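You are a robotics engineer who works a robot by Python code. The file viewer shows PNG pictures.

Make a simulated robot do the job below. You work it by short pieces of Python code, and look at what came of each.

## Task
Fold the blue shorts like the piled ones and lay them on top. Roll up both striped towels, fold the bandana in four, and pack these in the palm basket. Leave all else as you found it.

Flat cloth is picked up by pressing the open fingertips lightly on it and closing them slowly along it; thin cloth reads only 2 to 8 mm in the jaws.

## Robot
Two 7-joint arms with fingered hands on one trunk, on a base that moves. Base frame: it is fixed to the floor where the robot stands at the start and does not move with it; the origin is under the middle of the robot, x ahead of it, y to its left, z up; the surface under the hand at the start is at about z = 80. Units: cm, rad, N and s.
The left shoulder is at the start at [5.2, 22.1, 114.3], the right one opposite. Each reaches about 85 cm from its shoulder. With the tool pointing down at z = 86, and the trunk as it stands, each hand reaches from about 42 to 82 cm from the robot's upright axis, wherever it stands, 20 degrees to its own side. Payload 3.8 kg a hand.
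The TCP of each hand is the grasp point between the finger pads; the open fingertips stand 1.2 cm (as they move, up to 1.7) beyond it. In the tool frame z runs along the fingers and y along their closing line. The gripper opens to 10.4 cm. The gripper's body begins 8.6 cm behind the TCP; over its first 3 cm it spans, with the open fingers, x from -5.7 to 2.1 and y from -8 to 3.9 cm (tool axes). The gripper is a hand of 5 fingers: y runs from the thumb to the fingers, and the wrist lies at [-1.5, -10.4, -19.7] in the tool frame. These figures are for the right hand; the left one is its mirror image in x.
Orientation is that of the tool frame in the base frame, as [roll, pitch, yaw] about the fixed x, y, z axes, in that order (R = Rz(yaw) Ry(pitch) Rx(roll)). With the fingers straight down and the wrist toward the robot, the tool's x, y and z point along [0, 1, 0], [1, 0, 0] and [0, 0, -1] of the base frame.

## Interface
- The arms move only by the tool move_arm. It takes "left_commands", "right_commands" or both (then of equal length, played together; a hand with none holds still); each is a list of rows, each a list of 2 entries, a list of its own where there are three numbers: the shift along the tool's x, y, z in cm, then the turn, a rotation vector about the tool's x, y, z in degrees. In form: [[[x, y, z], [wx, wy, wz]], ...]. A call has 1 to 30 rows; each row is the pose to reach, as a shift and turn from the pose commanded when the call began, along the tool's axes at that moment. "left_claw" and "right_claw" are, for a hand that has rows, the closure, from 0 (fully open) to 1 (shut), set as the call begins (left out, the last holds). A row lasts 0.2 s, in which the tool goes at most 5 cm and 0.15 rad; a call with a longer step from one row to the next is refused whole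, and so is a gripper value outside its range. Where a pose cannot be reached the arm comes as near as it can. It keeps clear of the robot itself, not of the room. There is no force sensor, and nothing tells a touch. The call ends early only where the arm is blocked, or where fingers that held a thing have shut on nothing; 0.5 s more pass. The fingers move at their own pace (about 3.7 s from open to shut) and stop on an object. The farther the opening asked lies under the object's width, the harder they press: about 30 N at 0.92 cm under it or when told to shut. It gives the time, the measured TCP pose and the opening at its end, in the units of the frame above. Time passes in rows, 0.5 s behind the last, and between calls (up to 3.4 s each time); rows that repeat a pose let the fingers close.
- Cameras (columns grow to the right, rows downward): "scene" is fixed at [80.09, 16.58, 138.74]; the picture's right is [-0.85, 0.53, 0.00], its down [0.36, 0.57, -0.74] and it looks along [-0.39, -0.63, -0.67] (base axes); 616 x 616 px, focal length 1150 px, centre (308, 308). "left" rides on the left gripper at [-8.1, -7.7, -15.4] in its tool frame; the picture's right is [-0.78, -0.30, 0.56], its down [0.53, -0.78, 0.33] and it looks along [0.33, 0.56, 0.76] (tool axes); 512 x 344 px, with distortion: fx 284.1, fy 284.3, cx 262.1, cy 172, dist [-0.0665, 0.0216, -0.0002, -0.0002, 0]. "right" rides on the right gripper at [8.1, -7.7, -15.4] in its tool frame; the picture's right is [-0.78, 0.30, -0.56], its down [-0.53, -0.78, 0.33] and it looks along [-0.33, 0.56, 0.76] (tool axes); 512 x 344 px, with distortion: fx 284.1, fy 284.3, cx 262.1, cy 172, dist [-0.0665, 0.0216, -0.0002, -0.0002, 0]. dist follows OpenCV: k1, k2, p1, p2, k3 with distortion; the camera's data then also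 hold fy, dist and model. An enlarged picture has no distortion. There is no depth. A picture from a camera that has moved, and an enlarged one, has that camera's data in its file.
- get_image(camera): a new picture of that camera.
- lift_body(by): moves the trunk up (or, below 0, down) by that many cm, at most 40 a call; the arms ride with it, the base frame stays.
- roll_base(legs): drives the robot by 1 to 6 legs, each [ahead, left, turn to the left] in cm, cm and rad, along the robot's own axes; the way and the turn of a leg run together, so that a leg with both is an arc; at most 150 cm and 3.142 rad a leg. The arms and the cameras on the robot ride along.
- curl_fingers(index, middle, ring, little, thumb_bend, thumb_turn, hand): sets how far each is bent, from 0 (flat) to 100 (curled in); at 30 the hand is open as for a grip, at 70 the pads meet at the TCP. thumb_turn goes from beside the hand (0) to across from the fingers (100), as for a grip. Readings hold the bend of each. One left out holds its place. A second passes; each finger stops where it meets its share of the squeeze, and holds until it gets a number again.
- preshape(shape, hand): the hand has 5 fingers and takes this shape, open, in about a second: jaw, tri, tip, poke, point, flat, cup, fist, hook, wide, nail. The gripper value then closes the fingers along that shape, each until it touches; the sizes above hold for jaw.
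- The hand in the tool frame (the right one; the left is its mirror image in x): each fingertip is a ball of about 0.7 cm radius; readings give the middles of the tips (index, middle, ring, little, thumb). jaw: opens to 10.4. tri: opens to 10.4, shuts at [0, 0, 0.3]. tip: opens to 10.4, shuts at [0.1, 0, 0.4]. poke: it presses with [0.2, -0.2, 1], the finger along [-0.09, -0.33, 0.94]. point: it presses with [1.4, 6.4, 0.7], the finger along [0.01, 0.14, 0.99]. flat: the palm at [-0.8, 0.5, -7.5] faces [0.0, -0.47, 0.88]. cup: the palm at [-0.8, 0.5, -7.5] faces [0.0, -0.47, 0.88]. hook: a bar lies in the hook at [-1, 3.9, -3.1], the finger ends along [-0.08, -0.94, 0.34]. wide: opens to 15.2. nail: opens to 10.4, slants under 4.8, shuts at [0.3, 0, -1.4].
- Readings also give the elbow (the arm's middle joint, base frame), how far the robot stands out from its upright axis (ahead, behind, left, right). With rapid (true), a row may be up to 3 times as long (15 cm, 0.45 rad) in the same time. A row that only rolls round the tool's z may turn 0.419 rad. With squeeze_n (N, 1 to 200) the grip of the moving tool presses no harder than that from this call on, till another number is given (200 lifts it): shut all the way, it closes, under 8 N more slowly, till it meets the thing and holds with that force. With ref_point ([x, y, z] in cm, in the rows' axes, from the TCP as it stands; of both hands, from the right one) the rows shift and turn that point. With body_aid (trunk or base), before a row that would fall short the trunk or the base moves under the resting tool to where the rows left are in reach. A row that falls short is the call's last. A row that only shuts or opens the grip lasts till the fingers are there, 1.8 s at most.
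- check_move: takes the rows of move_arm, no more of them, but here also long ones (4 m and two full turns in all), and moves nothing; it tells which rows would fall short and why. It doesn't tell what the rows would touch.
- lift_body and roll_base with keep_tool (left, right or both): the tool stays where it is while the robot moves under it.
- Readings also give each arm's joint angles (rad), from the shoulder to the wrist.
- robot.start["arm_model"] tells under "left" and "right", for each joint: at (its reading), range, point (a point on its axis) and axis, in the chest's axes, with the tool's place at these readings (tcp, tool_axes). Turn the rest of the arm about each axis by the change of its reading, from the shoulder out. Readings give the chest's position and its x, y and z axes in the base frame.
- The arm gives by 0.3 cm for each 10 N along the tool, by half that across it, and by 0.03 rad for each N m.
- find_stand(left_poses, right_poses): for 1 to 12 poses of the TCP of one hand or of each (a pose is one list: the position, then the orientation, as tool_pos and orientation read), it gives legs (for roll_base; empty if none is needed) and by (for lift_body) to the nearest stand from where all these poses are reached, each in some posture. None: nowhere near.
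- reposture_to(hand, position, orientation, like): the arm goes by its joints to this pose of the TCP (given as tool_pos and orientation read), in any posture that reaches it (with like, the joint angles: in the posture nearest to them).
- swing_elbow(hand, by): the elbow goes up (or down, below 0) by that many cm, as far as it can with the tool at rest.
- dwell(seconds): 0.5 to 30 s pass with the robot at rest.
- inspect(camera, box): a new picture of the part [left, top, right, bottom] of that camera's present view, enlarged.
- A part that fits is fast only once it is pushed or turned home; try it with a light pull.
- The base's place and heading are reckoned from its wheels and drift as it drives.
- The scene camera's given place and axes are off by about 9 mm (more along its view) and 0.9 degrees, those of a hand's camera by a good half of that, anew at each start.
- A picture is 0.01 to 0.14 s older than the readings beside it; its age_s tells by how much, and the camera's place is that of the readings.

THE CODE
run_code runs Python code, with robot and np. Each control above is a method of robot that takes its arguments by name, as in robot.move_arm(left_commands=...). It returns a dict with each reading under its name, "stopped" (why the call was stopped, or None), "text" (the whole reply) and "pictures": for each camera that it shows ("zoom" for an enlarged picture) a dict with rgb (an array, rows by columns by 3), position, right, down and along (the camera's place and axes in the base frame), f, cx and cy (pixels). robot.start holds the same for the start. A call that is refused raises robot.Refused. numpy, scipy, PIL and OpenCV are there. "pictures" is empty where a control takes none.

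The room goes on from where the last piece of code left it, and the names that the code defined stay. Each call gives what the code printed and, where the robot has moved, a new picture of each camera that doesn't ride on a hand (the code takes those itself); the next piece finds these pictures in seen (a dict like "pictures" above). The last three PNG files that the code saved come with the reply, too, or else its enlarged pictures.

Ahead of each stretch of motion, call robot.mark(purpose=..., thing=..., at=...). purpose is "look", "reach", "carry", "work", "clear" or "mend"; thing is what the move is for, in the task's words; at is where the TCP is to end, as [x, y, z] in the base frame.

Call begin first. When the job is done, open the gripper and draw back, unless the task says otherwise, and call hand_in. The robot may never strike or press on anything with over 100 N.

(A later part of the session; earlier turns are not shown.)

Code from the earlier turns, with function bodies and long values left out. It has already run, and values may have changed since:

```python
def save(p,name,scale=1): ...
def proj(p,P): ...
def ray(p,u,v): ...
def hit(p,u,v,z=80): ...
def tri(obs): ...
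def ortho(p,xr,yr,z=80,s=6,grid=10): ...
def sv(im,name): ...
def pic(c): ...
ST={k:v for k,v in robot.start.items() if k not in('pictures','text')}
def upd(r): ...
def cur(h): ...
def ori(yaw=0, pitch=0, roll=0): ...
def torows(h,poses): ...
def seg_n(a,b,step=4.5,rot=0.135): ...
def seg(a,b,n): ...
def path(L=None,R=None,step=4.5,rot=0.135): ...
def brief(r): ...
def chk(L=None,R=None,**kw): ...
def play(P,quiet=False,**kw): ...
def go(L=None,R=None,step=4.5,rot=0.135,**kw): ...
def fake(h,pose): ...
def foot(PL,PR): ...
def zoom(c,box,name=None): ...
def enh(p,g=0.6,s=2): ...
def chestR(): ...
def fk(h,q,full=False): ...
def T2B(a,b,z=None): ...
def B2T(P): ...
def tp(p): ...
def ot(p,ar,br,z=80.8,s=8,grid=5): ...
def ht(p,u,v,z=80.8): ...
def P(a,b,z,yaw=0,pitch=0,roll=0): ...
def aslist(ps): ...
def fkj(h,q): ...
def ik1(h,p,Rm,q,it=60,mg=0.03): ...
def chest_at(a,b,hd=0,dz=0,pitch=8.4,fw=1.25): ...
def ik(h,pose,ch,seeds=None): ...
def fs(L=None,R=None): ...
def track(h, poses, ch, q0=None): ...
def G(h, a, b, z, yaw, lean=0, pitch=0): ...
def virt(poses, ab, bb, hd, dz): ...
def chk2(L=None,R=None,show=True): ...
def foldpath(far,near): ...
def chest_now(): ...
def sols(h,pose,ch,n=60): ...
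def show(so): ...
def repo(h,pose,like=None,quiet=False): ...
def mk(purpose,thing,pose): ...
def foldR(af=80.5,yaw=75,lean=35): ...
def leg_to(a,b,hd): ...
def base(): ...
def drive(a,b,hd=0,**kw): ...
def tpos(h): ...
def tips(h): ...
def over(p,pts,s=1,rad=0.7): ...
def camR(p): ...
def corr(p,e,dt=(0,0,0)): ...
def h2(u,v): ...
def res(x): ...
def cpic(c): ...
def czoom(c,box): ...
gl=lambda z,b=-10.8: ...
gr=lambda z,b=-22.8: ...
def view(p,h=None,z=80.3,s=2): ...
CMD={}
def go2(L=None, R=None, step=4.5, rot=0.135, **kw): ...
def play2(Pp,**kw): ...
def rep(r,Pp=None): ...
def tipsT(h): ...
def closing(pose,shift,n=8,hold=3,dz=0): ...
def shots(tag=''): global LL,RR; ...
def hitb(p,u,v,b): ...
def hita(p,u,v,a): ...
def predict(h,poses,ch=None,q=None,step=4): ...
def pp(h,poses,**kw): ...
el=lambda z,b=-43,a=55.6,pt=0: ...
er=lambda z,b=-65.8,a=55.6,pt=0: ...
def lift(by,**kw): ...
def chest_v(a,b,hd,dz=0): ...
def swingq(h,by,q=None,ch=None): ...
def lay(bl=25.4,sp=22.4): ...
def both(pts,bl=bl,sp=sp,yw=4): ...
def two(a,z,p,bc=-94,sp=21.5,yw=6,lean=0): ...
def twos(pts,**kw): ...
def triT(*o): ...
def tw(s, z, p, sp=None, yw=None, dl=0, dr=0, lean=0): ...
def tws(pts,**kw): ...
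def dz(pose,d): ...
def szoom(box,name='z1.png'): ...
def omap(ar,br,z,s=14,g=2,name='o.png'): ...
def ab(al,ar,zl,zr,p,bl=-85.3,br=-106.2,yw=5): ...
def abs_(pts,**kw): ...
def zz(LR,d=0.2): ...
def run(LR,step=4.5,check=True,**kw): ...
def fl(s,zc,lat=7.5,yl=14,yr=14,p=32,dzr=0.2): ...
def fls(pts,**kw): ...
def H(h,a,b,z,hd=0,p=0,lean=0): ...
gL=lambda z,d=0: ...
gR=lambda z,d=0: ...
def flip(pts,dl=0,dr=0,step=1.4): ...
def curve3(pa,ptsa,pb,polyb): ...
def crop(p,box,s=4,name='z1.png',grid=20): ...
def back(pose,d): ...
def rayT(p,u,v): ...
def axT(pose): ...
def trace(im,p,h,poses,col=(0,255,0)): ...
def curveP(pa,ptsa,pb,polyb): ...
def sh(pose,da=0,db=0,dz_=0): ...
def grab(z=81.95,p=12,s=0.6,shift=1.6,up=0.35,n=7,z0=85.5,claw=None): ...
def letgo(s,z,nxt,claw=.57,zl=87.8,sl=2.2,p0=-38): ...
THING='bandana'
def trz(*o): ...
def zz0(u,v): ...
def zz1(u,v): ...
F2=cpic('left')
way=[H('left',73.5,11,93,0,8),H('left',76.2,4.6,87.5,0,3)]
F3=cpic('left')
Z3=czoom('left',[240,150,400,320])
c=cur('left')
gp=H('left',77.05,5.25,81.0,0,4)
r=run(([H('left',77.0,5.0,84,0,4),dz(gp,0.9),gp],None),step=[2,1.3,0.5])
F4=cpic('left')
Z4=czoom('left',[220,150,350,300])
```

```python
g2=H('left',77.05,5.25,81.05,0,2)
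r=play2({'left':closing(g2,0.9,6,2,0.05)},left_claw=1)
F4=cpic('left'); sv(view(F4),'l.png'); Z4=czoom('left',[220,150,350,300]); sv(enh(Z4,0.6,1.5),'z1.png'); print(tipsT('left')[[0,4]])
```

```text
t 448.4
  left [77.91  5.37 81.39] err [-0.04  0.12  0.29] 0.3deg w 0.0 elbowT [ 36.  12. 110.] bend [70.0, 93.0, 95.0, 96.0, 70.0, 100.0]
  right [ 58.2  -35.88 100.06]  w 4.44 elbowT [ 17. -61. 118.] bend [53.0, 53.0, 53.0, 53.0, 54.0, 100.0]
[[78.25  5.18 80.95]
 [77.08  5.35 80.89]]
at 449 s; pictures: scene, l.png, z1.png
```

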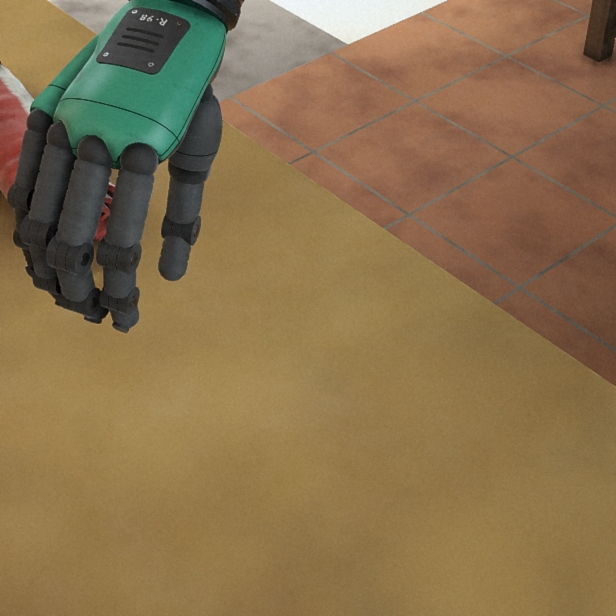

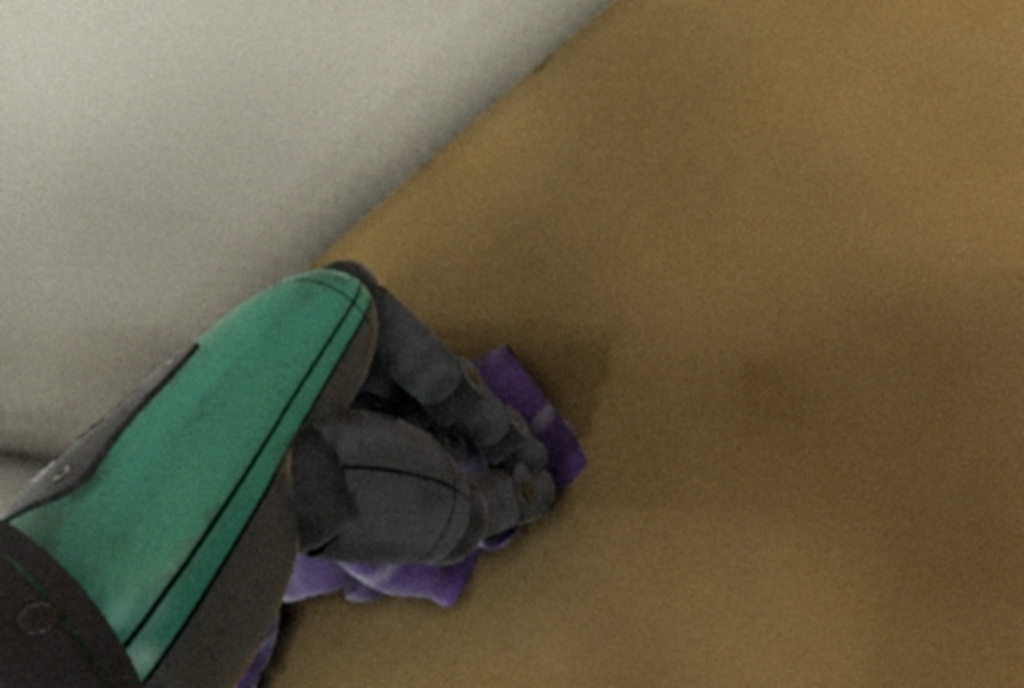

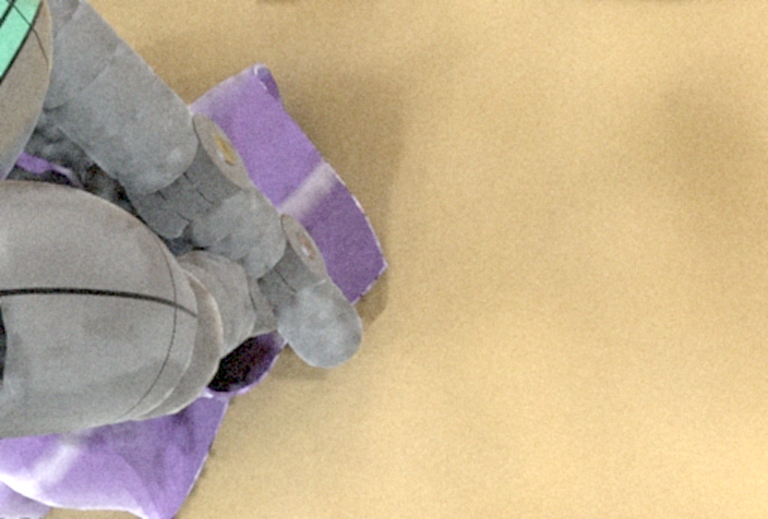

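```python
mk('mend',THING,T2B(76,4,88))
r=run(([H('left',76,3.5,88.5,0,4)],None),step=2.5,left_claw=.7)
r=upd(robot.preshape(shape='jaw',hand='left')); rep(r)
F5=cpic('left'); sv(view(F5),'l.png'); Z5=czoom('left',[220,150,380,320]); sv(enh(Z5,0.6,1.5),'z1.png')
sv(ot(F5,(70,88),(-2,16),80.8,30,2),'o.png')
```

```text
t 451.1
  left [76.01  3.76 88.43] err [ 0.01  0.26 -0.07] 0.2deg w 2.84 elbowT [ 35.  19. 116.] bend [57.0, 93.0, 95.0, 97.0, 59.0, 100.0]
  right [ 58.32 -35.84 100.01]  w 4.44 elbowT [ 17. -61. 118.] bend [53.0, 53.0, 53.0, 53.0, 54.0, 100.0]
t 452.0
  left [76.03  3.69 88.39] err [ 0.03  0.19 -0.11] 0.3deg w 9.59 elbowT [ 35.  19. 115.] bend [32.0, 34.0, 35.0, 42.0, 34.0, 98.0]
  right [ 58.34 -35.84 100.  ]  w 4.44 elbowT [ 17. -61. 118.] bend [53.0, 53.0, 53.0, 53.0, 54.0, 100.0]
at 452 s; pictures: scene, l.png, z1.png, o.png
```

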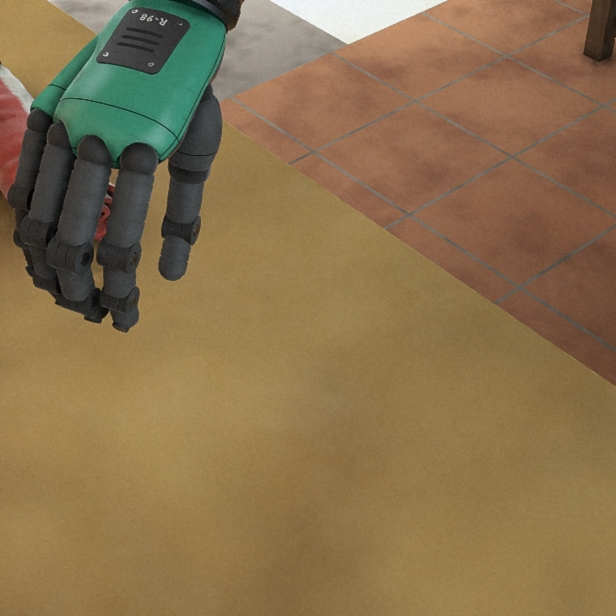

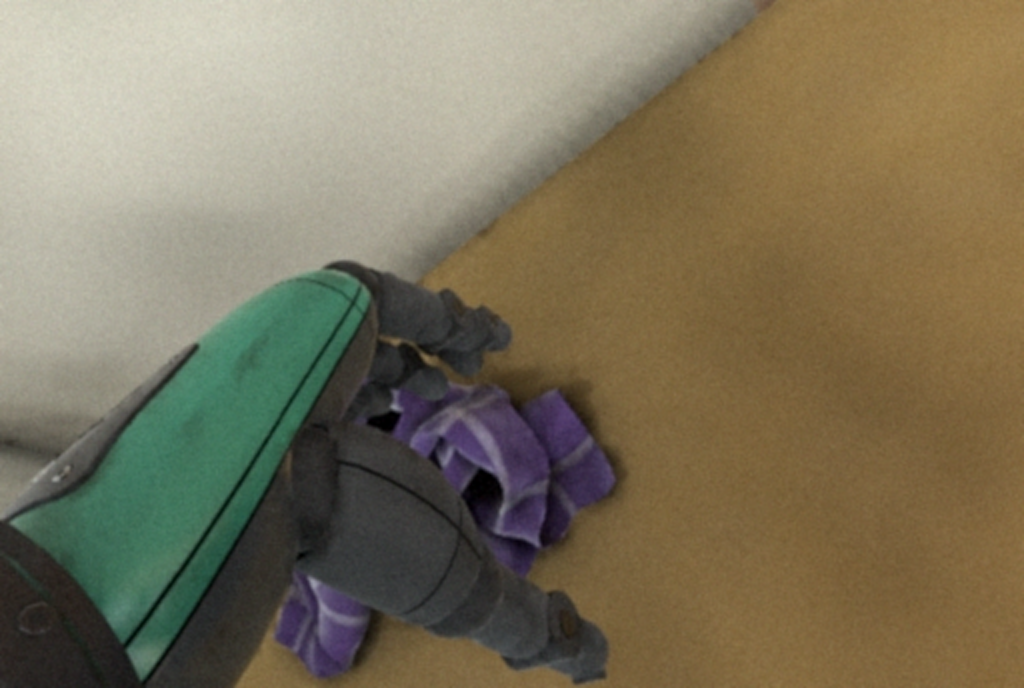

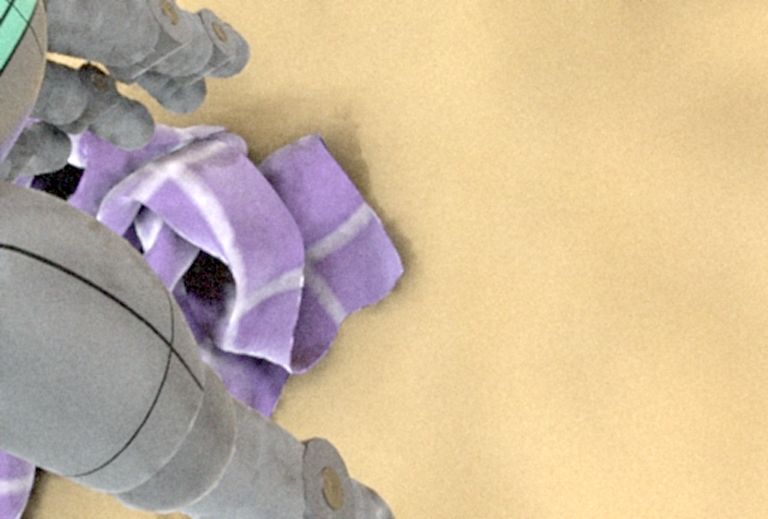

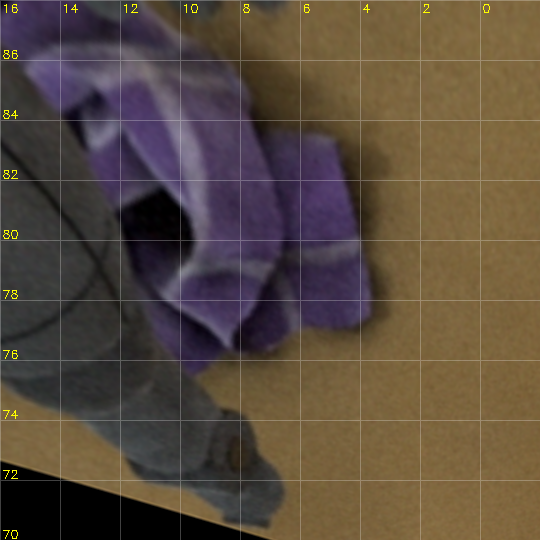

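```python
for hd,p,le in [(-90,-8,0),(-90,-8,15),(-90,-8,25),(-70,-8,10),(-70,-8,20),(-55,-5,10),(0,1,0),(0,2,10)]:
    g=H('left',79.3,4.8,81.4,hd,p,le)
    t=chk2([H('left',77,5,88,hd,p,le),g],None,False); print(hd,p,le,t[:230])
Z5n=lambda u,v:(Z5,u/1.5,v/1.5)
print(ST['trunk travel left (down, up)'])
```

```text
-90 -8 0 left hand would fall short: row 1, 2 (row 1: the arm is stretched; short by 1.1 cm and 0.89 rad; no clear posture reaches the last pose from here; it does with the base 10.0 cm ahead and 0.0 to the left and the trunk moved by -15.
-90 -8 15 left hand would fall short: row 1, 2 (row 1: the arm is stretched; short by 0.7 cm and 0.576 rad; the last pose is in reach with the trunk moved by -20.0 cm; with body_aid the robot looks for a place from which the rows are in rea
-90 -8 25 left hand would fall short: row 1, 2 (row 1: the arm is stretched; short by 0.4 cm and 0.175 rad; the last pose is in reach with the trunk moved by -20.0 cm; with body_aid the robot looks for a place from which the rows are in rea
-70 -8 10 left hand would fall short: row 1, 2 (row 1: the arm is stretched; short by 0.7 cm and 0.419 rad; the last pose is in reach with the trunk moved by -15.0 cm; with body_aid the robot looks for a place from which the rows are in rea
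-70 -8 20 left hand would fall short: row 2 (row 2: the arm is stretched; short by 6.9 cm and 0.052 rad; the last pose is in reach with the trunk moved by -20.0 cm; with body_aid the robot looks for a place from which the rows are in reach)
-55 -5 10 left hand would fall short: row 1, 2 (row 1: the arm is stretched; short by 0.5 cm and 0.175 rad; the last pose is in reach with the trunk moved by -20.0 cm; with body_aid the robot looks for a place from which the rows are in rea
0 1 0 left hand would fall short: row 2 (row 2: the arm is stretched; short by 2.0 cm and 0.0 rad; the last pose is in reach with the trunk moved by -10.0 cm; with body_aid the robot looks for a place from which the rows are in reach)
0 2 10 left hand would fall short: row 2 (row 2: the arm is stretched; short by 2.0 cm and 0.0 rad; the last pose is in reach with the trunk moved by -15.0 cm; with body_aid the robot looks for a place from which the rows are in reach)
[-24.2, 21.4]
at 452 s; pictures: scene
```

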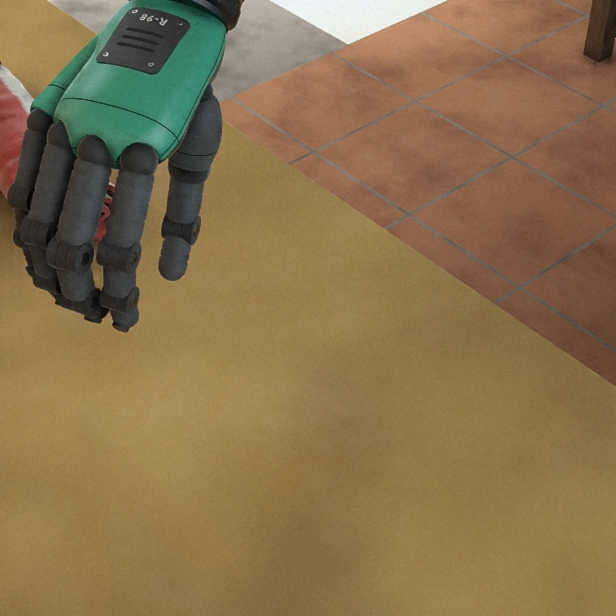

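```python
mk('reach',THING,T2B(79.5,4.6,81.4))
r=lift(-15,keep_tool='both')
for hd,p,le in [(-90,1,0),(-90,1,10),(-80,1,5),(-75,1,0),(-70,1,5),(-60,1,0),(-50,1,0)]:
    g=H('left',79.5,4.6,81.4,hd,p,le)
    t=chk2([H('left',77,3,88,hd,p,le),g],None,False); print(hd,p,le,t[:150])
```

```text
stopped None chest [  9.5 -12.  100.2] pitch 19.7 [-9.2, 36.4]
t 455.1
  left [76.06  3.74 88.62]  w 9.71 elbowT [ 38.  25. 106.] bend [31.0, 30.0, 30.0, 34.0, 35.0, 97.0]
  right [ 58.31 -35.82 100.17]  w 4.44 elbowT [ 21. -62. 103.] bend [53.0, 53.0, 53.0, 53.0, 54.0, 100.0]
-90 1 0 left hand would fall short: row 1, 2 (row 1: the arm is stretched; short by 0.3 cm and 0.279 rad; no clear posture reaches the last pose from here; it
-90 1 10 left hand would fall short: row 2 (row 2: the arm is stretched; short by 6.8 cm and 0.0 rad; no clear posture reaches the last pose from here; it does
-80 1 5 left hand would fall short: row 2 (row 2: the arm is stretched; short by 6.8 cm and 0.0 rad; the last pose is in reach with the trunk moved by -5.0 cm
-75 1 0 left hand would fall short: row 2 (row 2: the arm is stretched; short by 7.0 cm and 0.052 rad; no clear posture reaches the last pose from here; it do
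-70 1 5 left hand would fall short: row 2 (row 2: the arm is stretched; short by 0.5 cm and 0.0 rad; the last pose is in reach with the trunk moved by -5.0 cm
-60 1 0 every row is in reach
-50 1 0 every row is in reach
at 456 s; pictures: scene
```

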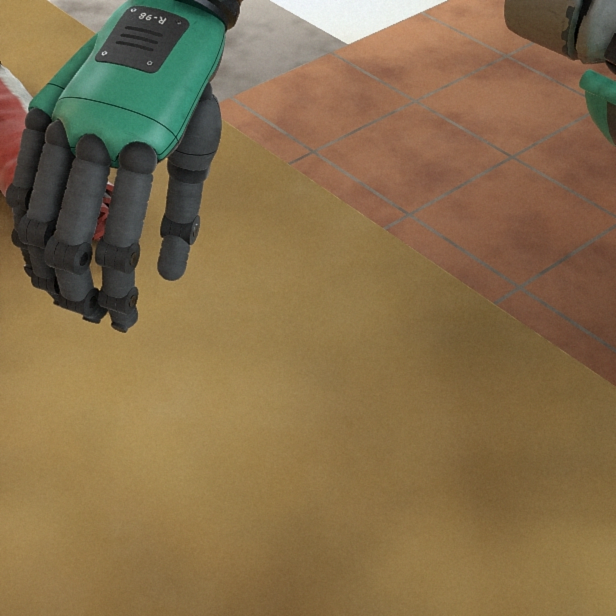

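```python
way=[H('left',78,2.5,88,-30,2),H('left',80,3.2,86,-60,1)]
pp('left',way+[H('left',80,4.6,81.4,-60,1)])
r=run((way,None),step=1.5,rot=0.085,left_claw=.7)
F6=cpic('left'); sv(view(F6,'left',80.3),'l.png'); Z6=czoom('left',[230,160,390,330]); sv(enh(Z6,0.6,1.5),'z1.png')
```

```text
left [([39, 23, 103], True), ([42, 10, 102], False), ([43, 12, 100], False)] q [ 1.94  0.17 -1.42  0.19  2.   -1.28 -1.1 ]
Traceback (most recent call last):
  File "code182", line 3, in <module>
    r=run((way,None),step=1.5,rot=0.085,left_claw=.7)
  File "code77", line 5, in run
    if not t.startswith('every'): raise RuntimeError('NOT RUN: '+t[:600])
                                  ^^^^^^^^^^^^^^^^^^^^^^^^^^^^^^^^^^^^^^^
RuntimeError: NOT RUN: left hand would fall short: row 2 (row 2: the arm is stretched; short by 0.3 cm and 0.052 rad; the last pose is in reach with the trunk moved by -5.0 cm; with body_aid the robot looks for a place from which the rows are in reach)
at 459 s; pictures: scene
```

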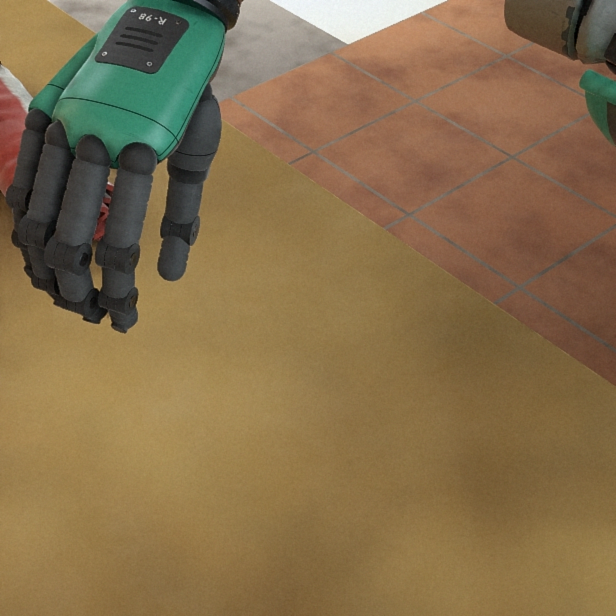

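```python
way=[H('left',78,2.8,88,-26,2,1),H('left',79.8,3.6,85.6,-52,1,3)]
chk2(way+[H('left',80.3,4.7,81.1,-52,1,3)],None)
r=run((way,None),step=1.5,rot=0.075,left_claw=.7)
F6=cpic('left'); sv(view(F6,'left',80.3),'l.png'); Z6=czoom('left',[230,160,390,330]); sv(enh(Z6,0.6,1.5),'z1.png')
```

```text
every row is in reach
t 464.1
  left [79.81  3.57 85.39] err [ 0.01 -0.03 -0.21] 0.6deg w 2.96 elbowT [ 41.  18. 101.] bend [58.0, 58.0, 58.0, 58.0, 59.0, 100.0]
  right [ 58.37 -35.86 100.  ]  w 4.44 elbowT [ 21. -62. 103.] bend [53.0, 53.0, 53.0, 53.0, 54.0, 100.0]
at 464 s; pictures: scene, l.png, z1.png
```

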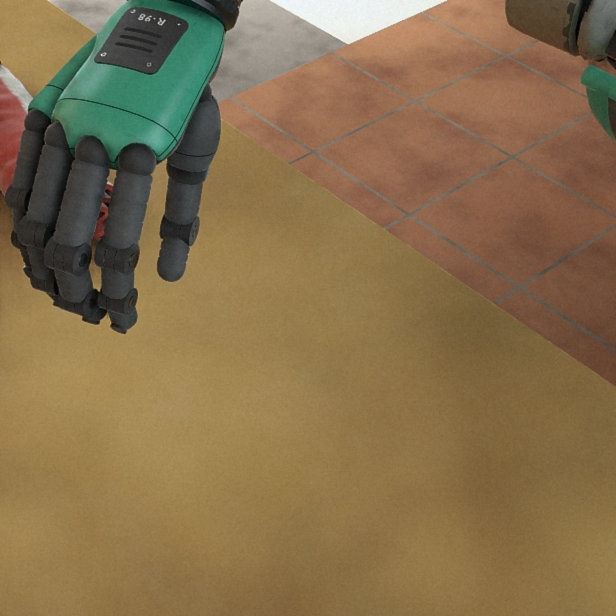

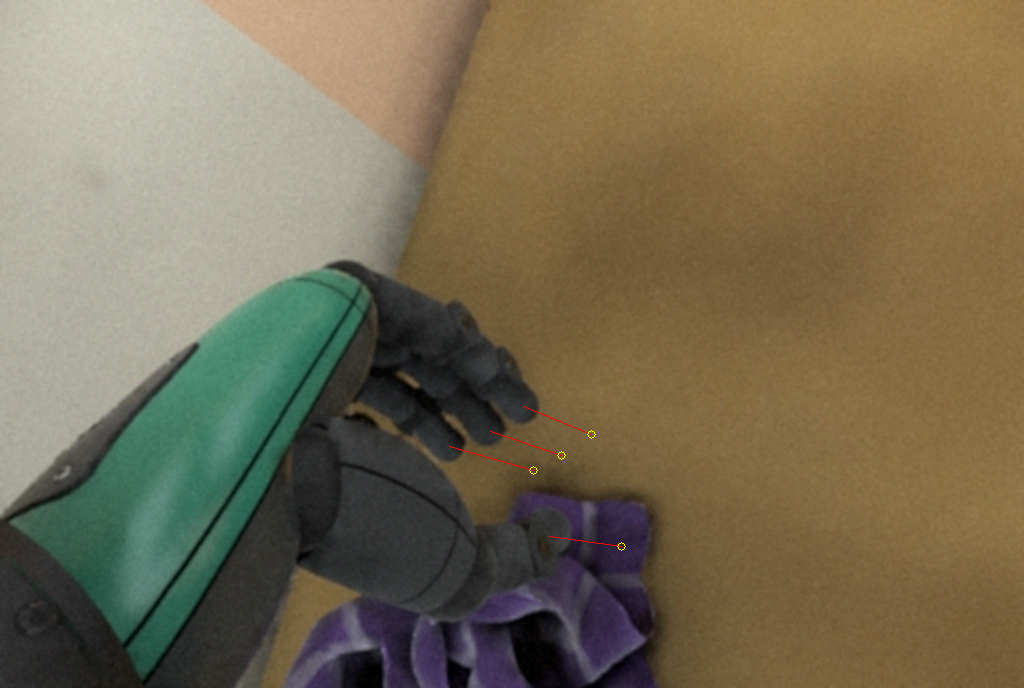

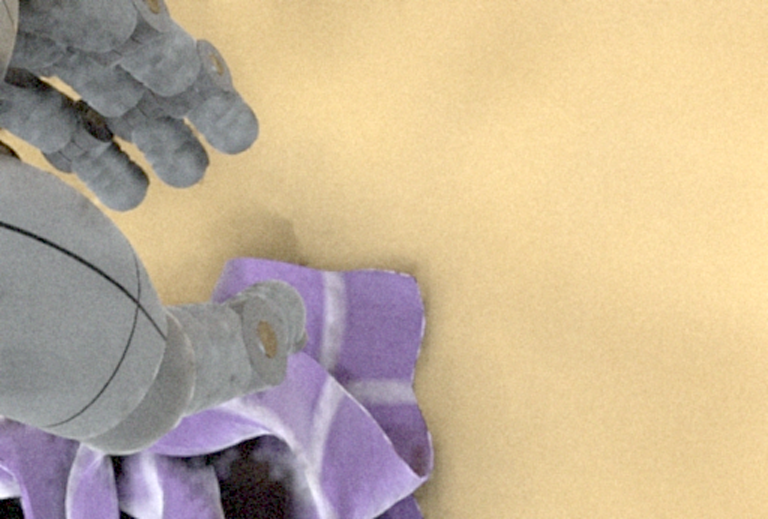

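```python
Z6n=lambda u,v:(Z6,u/1.5,v/1.5)
for n,p,q in [('B',(403,268),(416,276)),('line',(368,210),(334,271)),('far',(318,135),(228,261)),('near line',(342,318),(412,392)),('C',(291,370),(428,476)),('arch line',(302,277),(336,381))]:
    print(n,trz(Z5n(*p),Z6n(*q)), ht(Z6,q[0]/1.5,q[1]/1.5,80.8))
```

```text
B ([77.6, 3.7, 80.7], [0.01, 0.01]) [77.5  3.7 80.8]
line ([79.8, 4.1, 80.7], [0.04, 0.04]) [79.8  4.1 80.8]
far ([82.9, 4.6, 81.3], [0.05, 0.05]) [83.4  4.6 80.8]
near line ([77.3, 6.4, 80.2], [0.01, 0.01]) [77.   6.3 80.8]
C ([75.9, 7.7, 81.8], [0.06, 0.06]) [76.3  7.9 80.8]
arch line ([78.5, 6.5, 81.7], [0.06, 0.06]) [79.1  6.7 80.8]
at 464 s; pictures: none, as the robot has not moved
```

```python
gp=H('left',80.3,4.55,81.05,-52,1.5,2)
r=run(([H('left',80.3,3.6,83,-52,1.5,2),H('left',80.3,4.3,81.8,-52,1.5,2),gp],None),step=[1.3,0.8,0.5])
print(tipsT('left')[[0,1,2,4]])
Z7=czoom('left',[215,150,355,300]); sv(enh(Z7,0.6,1.5),'z1.png')
```

```text
t 465.9
  left [80.24  4.4  81.38] err [-0.06 -0.15  0.33] 0.6deg w 3.08 elbowT [41. 18. 99.] bend [58.0, 58.0, 58.0, 58.0, 58.0, 100.0]
  right [ 58.25 -35.85 100.02]  w 4.44 elbowT [ 21. -62. 103.] bend [53.0, 53.0, 53.0, 53.0, 54.0, 100.0]
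[[81.24  2.22 81.01]
 [82.48  3.36 81.04]
 [83.78  4.26 81.59]
 [78.91  6.12 80.95]]
at 466 s; pictures: scene, z1.png
```

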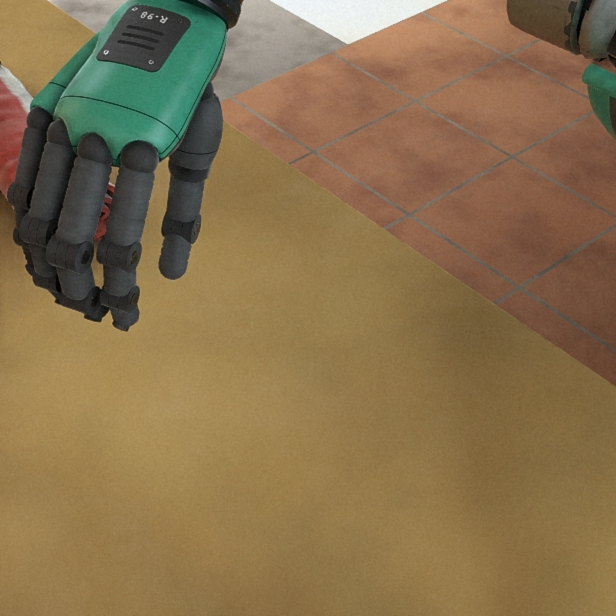

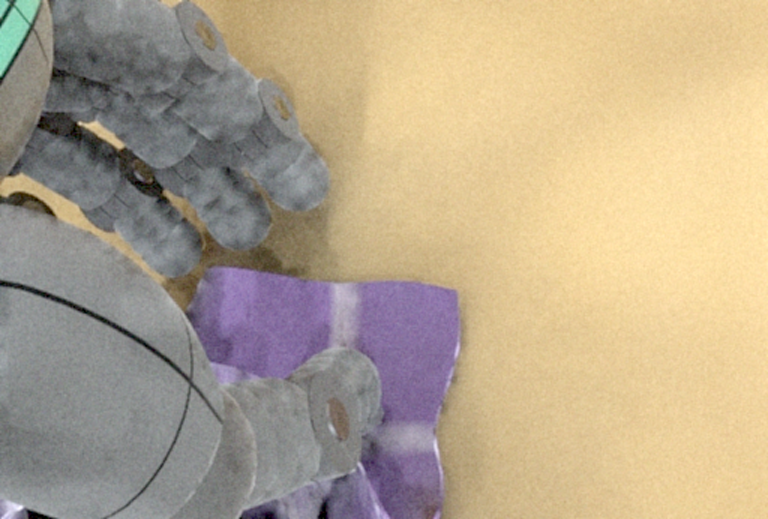

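```python
g2=H('left',80.3,4.55,81.05,-52,0.5,2)
r=play2({'left':closing(g2,-1.3,6,1,0.0)},left_claw=1)
print(tipsT('left')[[0,1,2,4]])
Z7=czoom('left',[215,150,355,300]); sv(enh(Z7,0.6,1.5),'z1.png')
```

```text
t 467.7
  left [79.47  5.38 81.41] err [-0.03 -0.19  0.36] 0.7deg w 0.0 elbowT [41. 20. 99.] bend [70.0, 71.0, 71.0, 71.0, 70.0, 100.0]
  right [ 58.24 -35.85 100.06]  w 4.44 elbowT [ 21. -62. 103.] bend [53.0, 53.0, 53.0, 53.0, 54.0, 100.0]
[[79.08  4.71 80.97]
 [80.55  5.96 80.99]
 [81.6   7.08 81.38]
 [79.17  5.85 81.02]]
at 468 s; pictures: scene, z1.png
```

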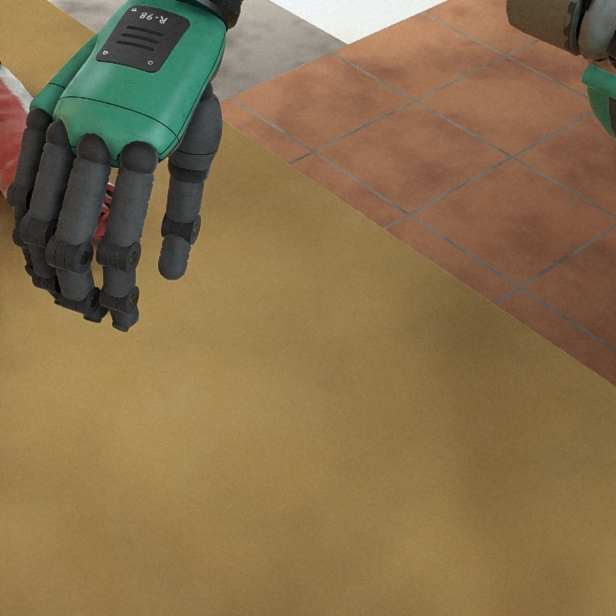

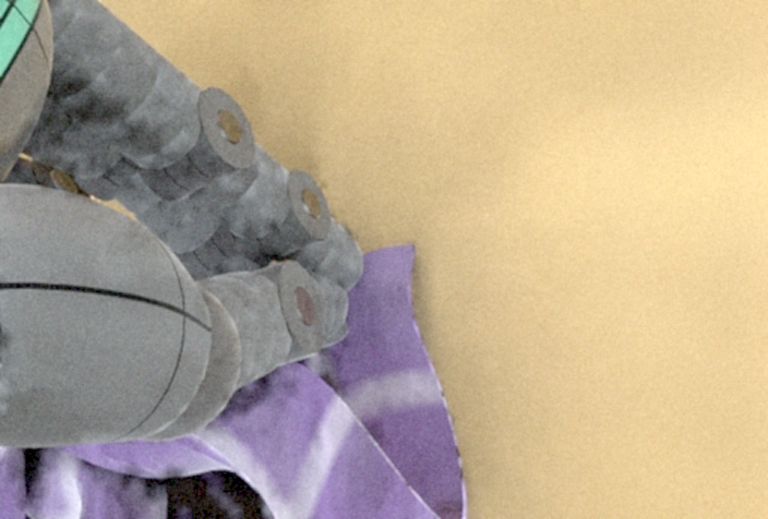

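```python
r=run(([H('left',78.8,5.2,85.5,-50,3,2)],None),step=1.2)
Z7=czoom('left',[215,150,375,330]); sv(enh(Z7,0.6,1.5),'z1.png')
```

```text
t 469.4
  left [78.75  5.17 85.31] err [-0.05 -0.03 -0.19] 0.3deg w 0.0 elbowT [ 40.  22. 101.] bend [70.0, 71.0, 71.0, 71.0, 70.0, 100.0]
  right [ 58.32 -35.85 100.03]  w 4.44 elbowT [ 21. -62. 103.] bend [53.0, 53.0, 53.0, 53.0, 54.0, 100.0]
at 469 s; pictures: scene, z1.png
```

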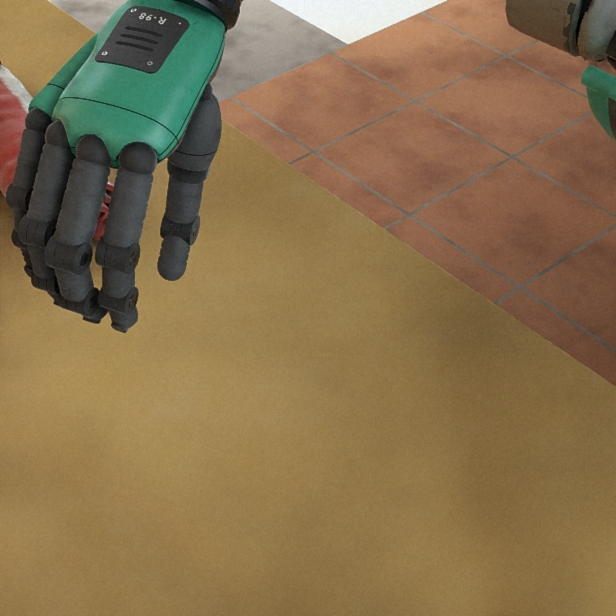

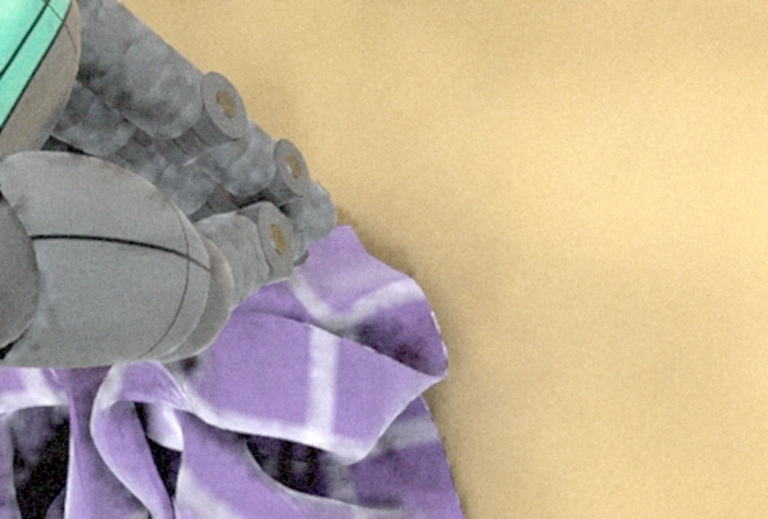

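```python
way=[H('left',77,3,93,-42,10,0),H('left',75,0,102,-30,22,0)]
pp('left',way)
mk('carry',THING,way[-1])
r=run((way,None),step=2.2)
LL=cpic('left'); sv(view(LL),'l.png'); Z7=czoom('left',[215,170,375,344]); sv(enh(Z7,0.6,1.5),'z1.png')
```

```text
left [([38, 25, 103], True), ([35, 28, 107], True)] q [ 2.24  0.76 -1.53  1.43  1.56 -0.85  0.24]
t 471.9
  left [7.5010e+01 4.0000e-02 1.0183e+02] err [ 0.01  0.04 -0.17] 0.6deg w 0.0 elbowT [ 35.  28. 106.] bend [70.0, 71.0, 71.0, 71.0, 70.0, 100.0]
  right [ 58.35 -35.84  99.99]  w 4.44 elbowT [ 21. -62. 103.] bend [53.0, 53.0, 53.0, 53.0, 54.0, 100.0]
at 472 s; pictures: scene, l.png, z1.png
```

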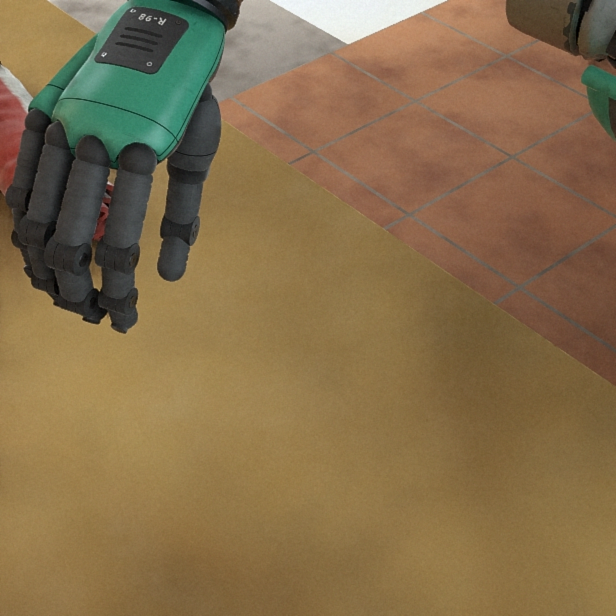

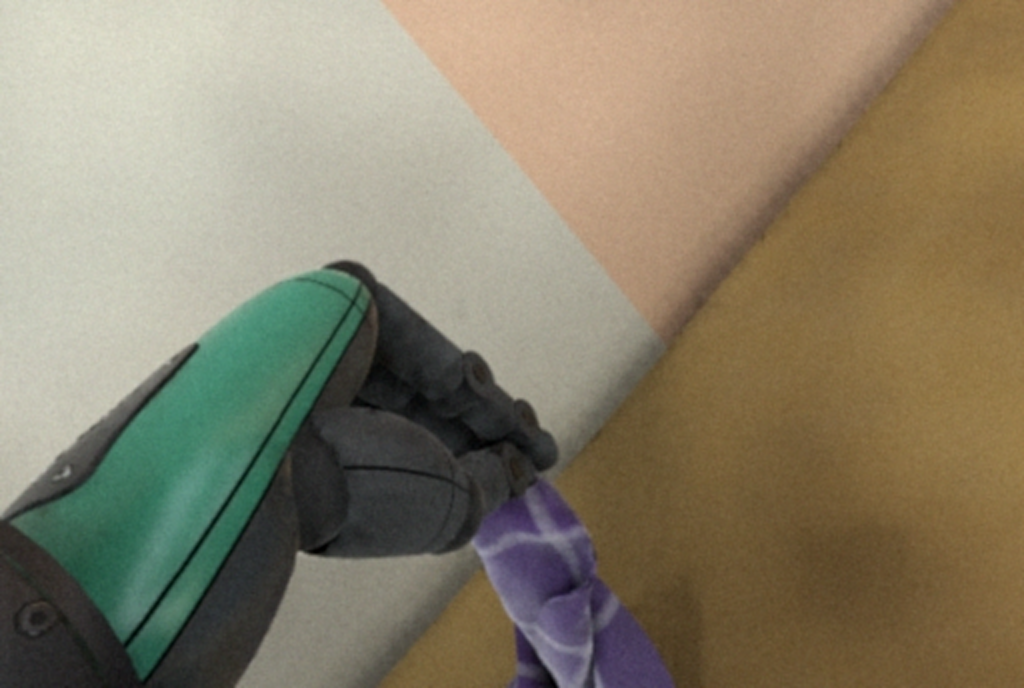

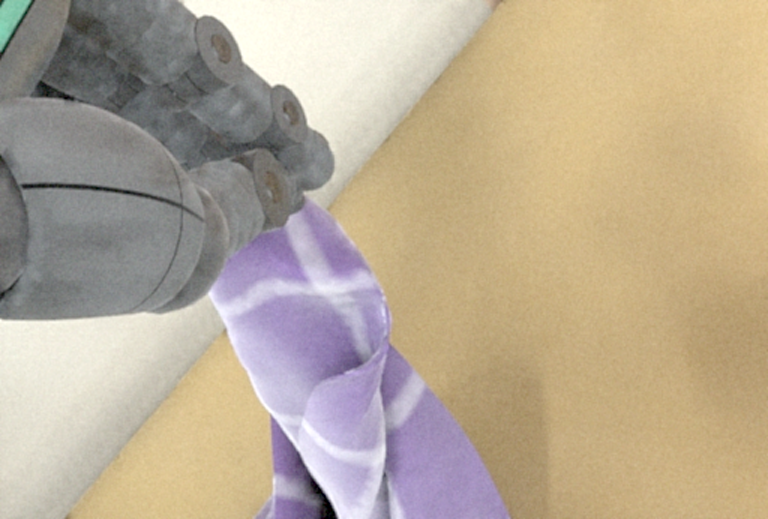

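```python
mk('carry',THING,T2B(50,-25,130))
r=lift(15)
way=[H('left',72,-6,131,-20,48,0)]
pp('left',way)
r=run((way,None),step=3)
LL=cpic('left'); sv(view(LL),'l.png')
```

```text
stopped None chest [  3.2 -12.  117.1] pitch 6.9 [-24.2, 21.4]
t 474.5
  left [7.5130e+01 1.1000e-01 1.1664e+02]  w 0.0 elbowT [ 34.  21. 115.] bend [70.0, 71.0, 72.0, 71.0, 70.0, 100.0]
  right [ 58.42 -35.85 114.84]  w 4.44 elbowT [ 22. -59. 114.] bend [53.0, 53.0, 53.0, 53.0, 54.0, 100.0]
left [([34, 21, 116], True)] q [ 1.58  0.46 -0.8   1.49  0.65 -0.94  0.53]
t 476.6
  left [ 71.88  -6.02 131.25] err [-0.12 -0.02  0.25] 0.5deg w 0.0 elbowT [ 34.  21. 116.] bend [70.0, 71.0, 72.0, 71.0, 70.0, 100.0]
  right [ 58.32 -35.83 115.02]  w 4.44 elbowT [ 22. -59. 114.] bend [53.0, 53.0, 53.0, 53.0, 54.0, 100.0]
at 477 s; pictures: scene, l.png
```

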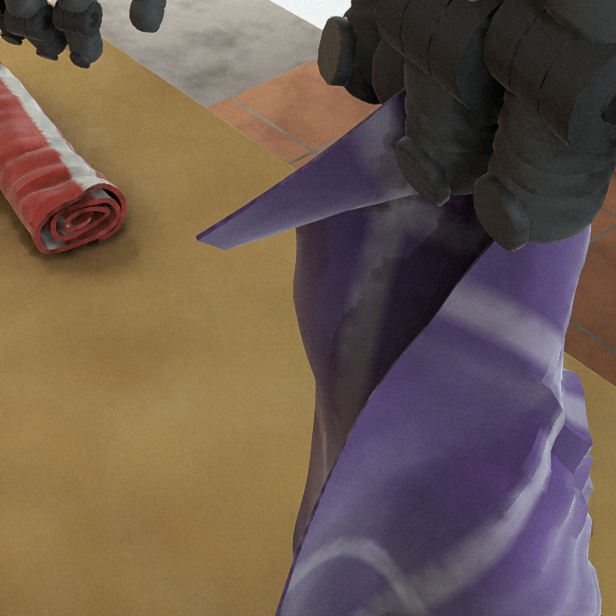

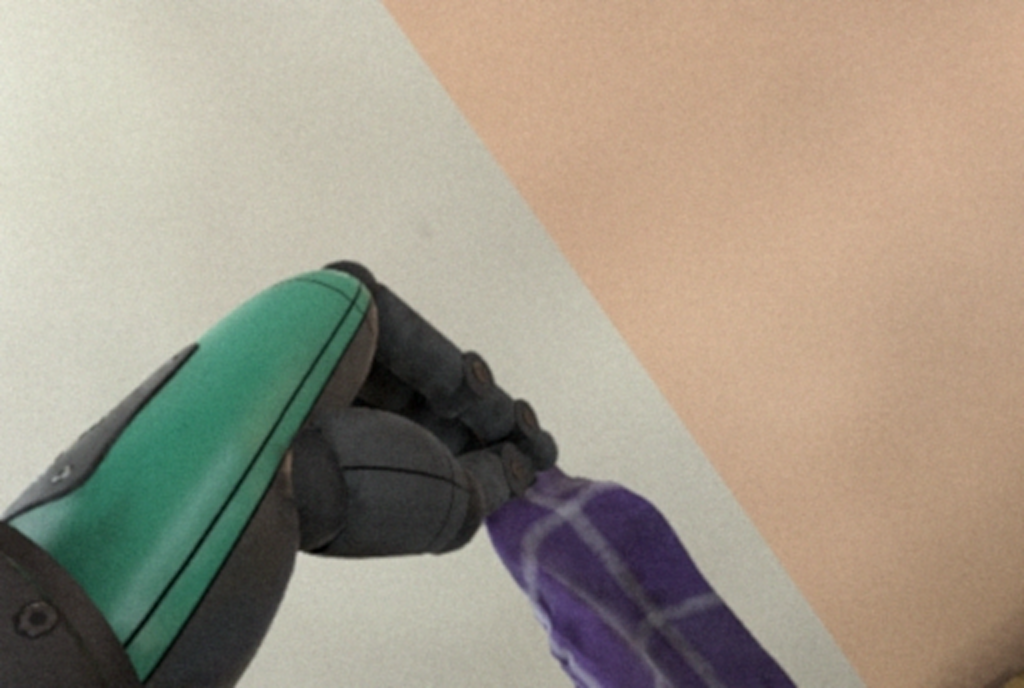

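```python
mk('carry',THING,T2B(50,-28,131))
r=drive(-4,-31,0); CMD.clear(); print(tpos('left'),tpos('right'))
Lw=[H('left',57,-26,131,-25,48),H('left',49,-28,131,-30,48)]
Rw=[H('right',47,-56,112,45,28),H('right',44,-55,108,62,38)]
pp('left',Lw);pp('right',Rw)
r=run((Lw,Rw),step=2.5)
shots()
```

```text
leg [-6.640e+00 -1.895e+01  1.000e-02] -> base (np.float64(-4.47), np.float64(-31.03), np.float64(0.17)) t 479.6 stopped None
[ 64.94 -24.94 131.22] [ 51.52 -54.81 115.03]
left [([26, 5, 114], True), ([25, 7, 114], True)] q [ 1.49  0.65 -0.69  2.05  0.79 -1.16  0.68]
right [([6, -82, 115], True), ([4, -82, 116], True)] q [ 0.83  1.53 -0.67  1.9   2.7  -0.78 -1.23]
t 482.0
  left [ 49.01 -27.89 130.92] err [ 0.01  0.11 -0.08] 0.3deg w 0.0 elbowT [ 25.   7. 114.] bend [70.0, 71.0, 72.0, 71.0, 70.0, 100.0]
  right [ 43.97 -54.96 108.  ] err [-0.03  0.04  0.  ] 0.3deg w 4.44 elbowT [  4. -82. 116.] bend [53.0, 53.0, 53.0, 53.0, 54.0, 100.0]
at 483 s; pictures: scene, l.png, r.png
```

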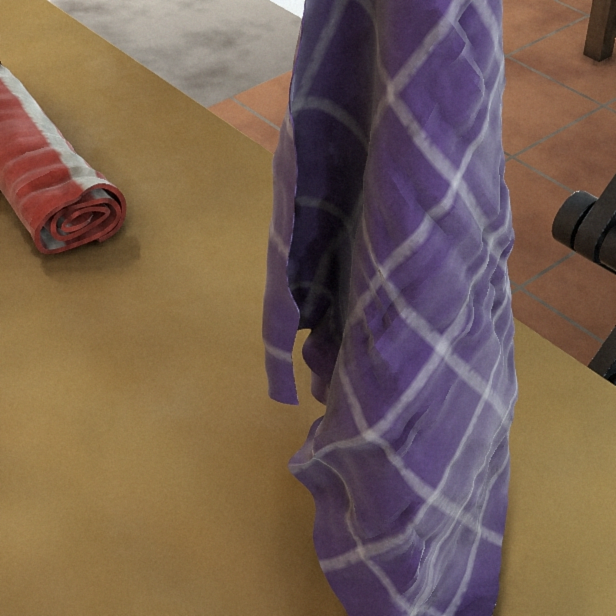

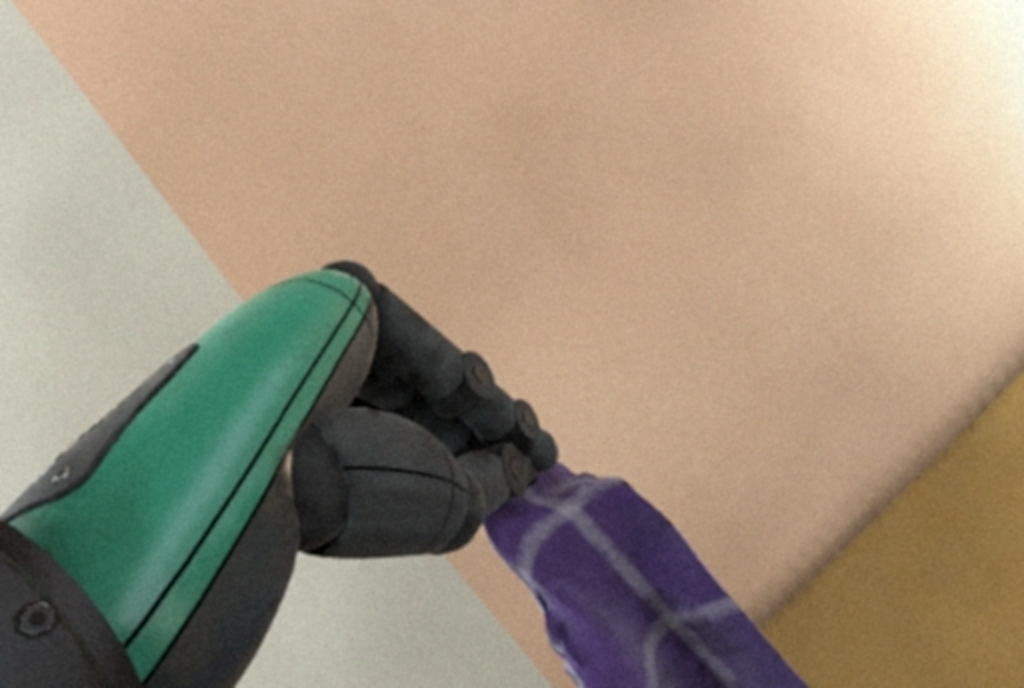

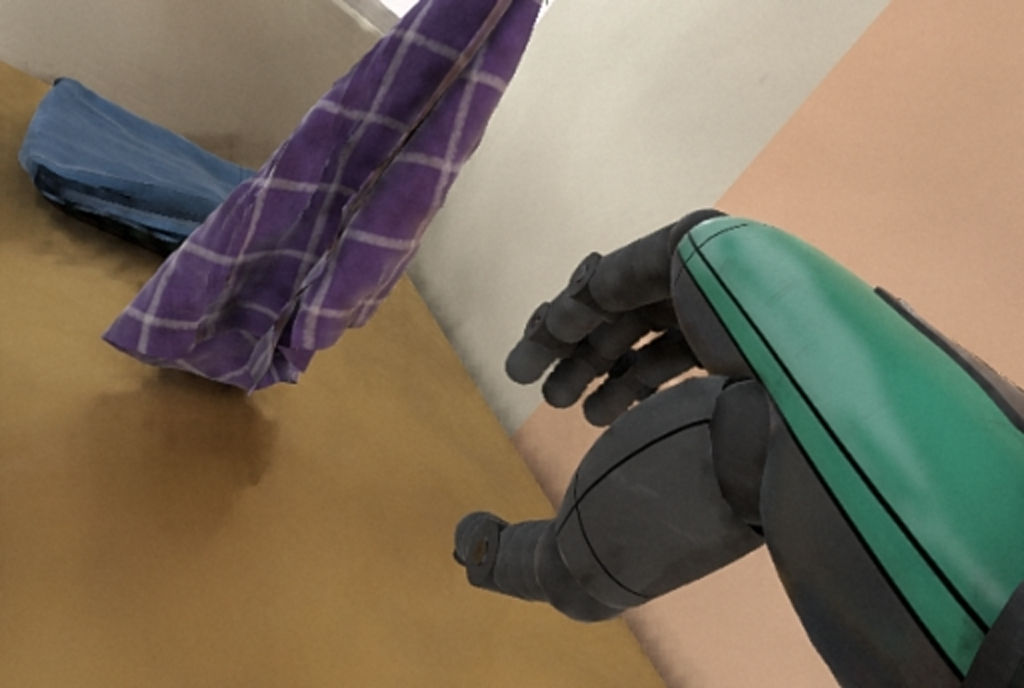

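```python
S=cpic('scene'); sv(enh(S,0.65,1.4),'s.png')
K1=cpic('right'); sv(view(K1),'r.png'); Z=czoom('right',[40,60,240,220]); sv(enh(Z,0.65,1.6),'z1.png')
```

```text
at 486 s; pictures: s.png, r.png, z1.png
```

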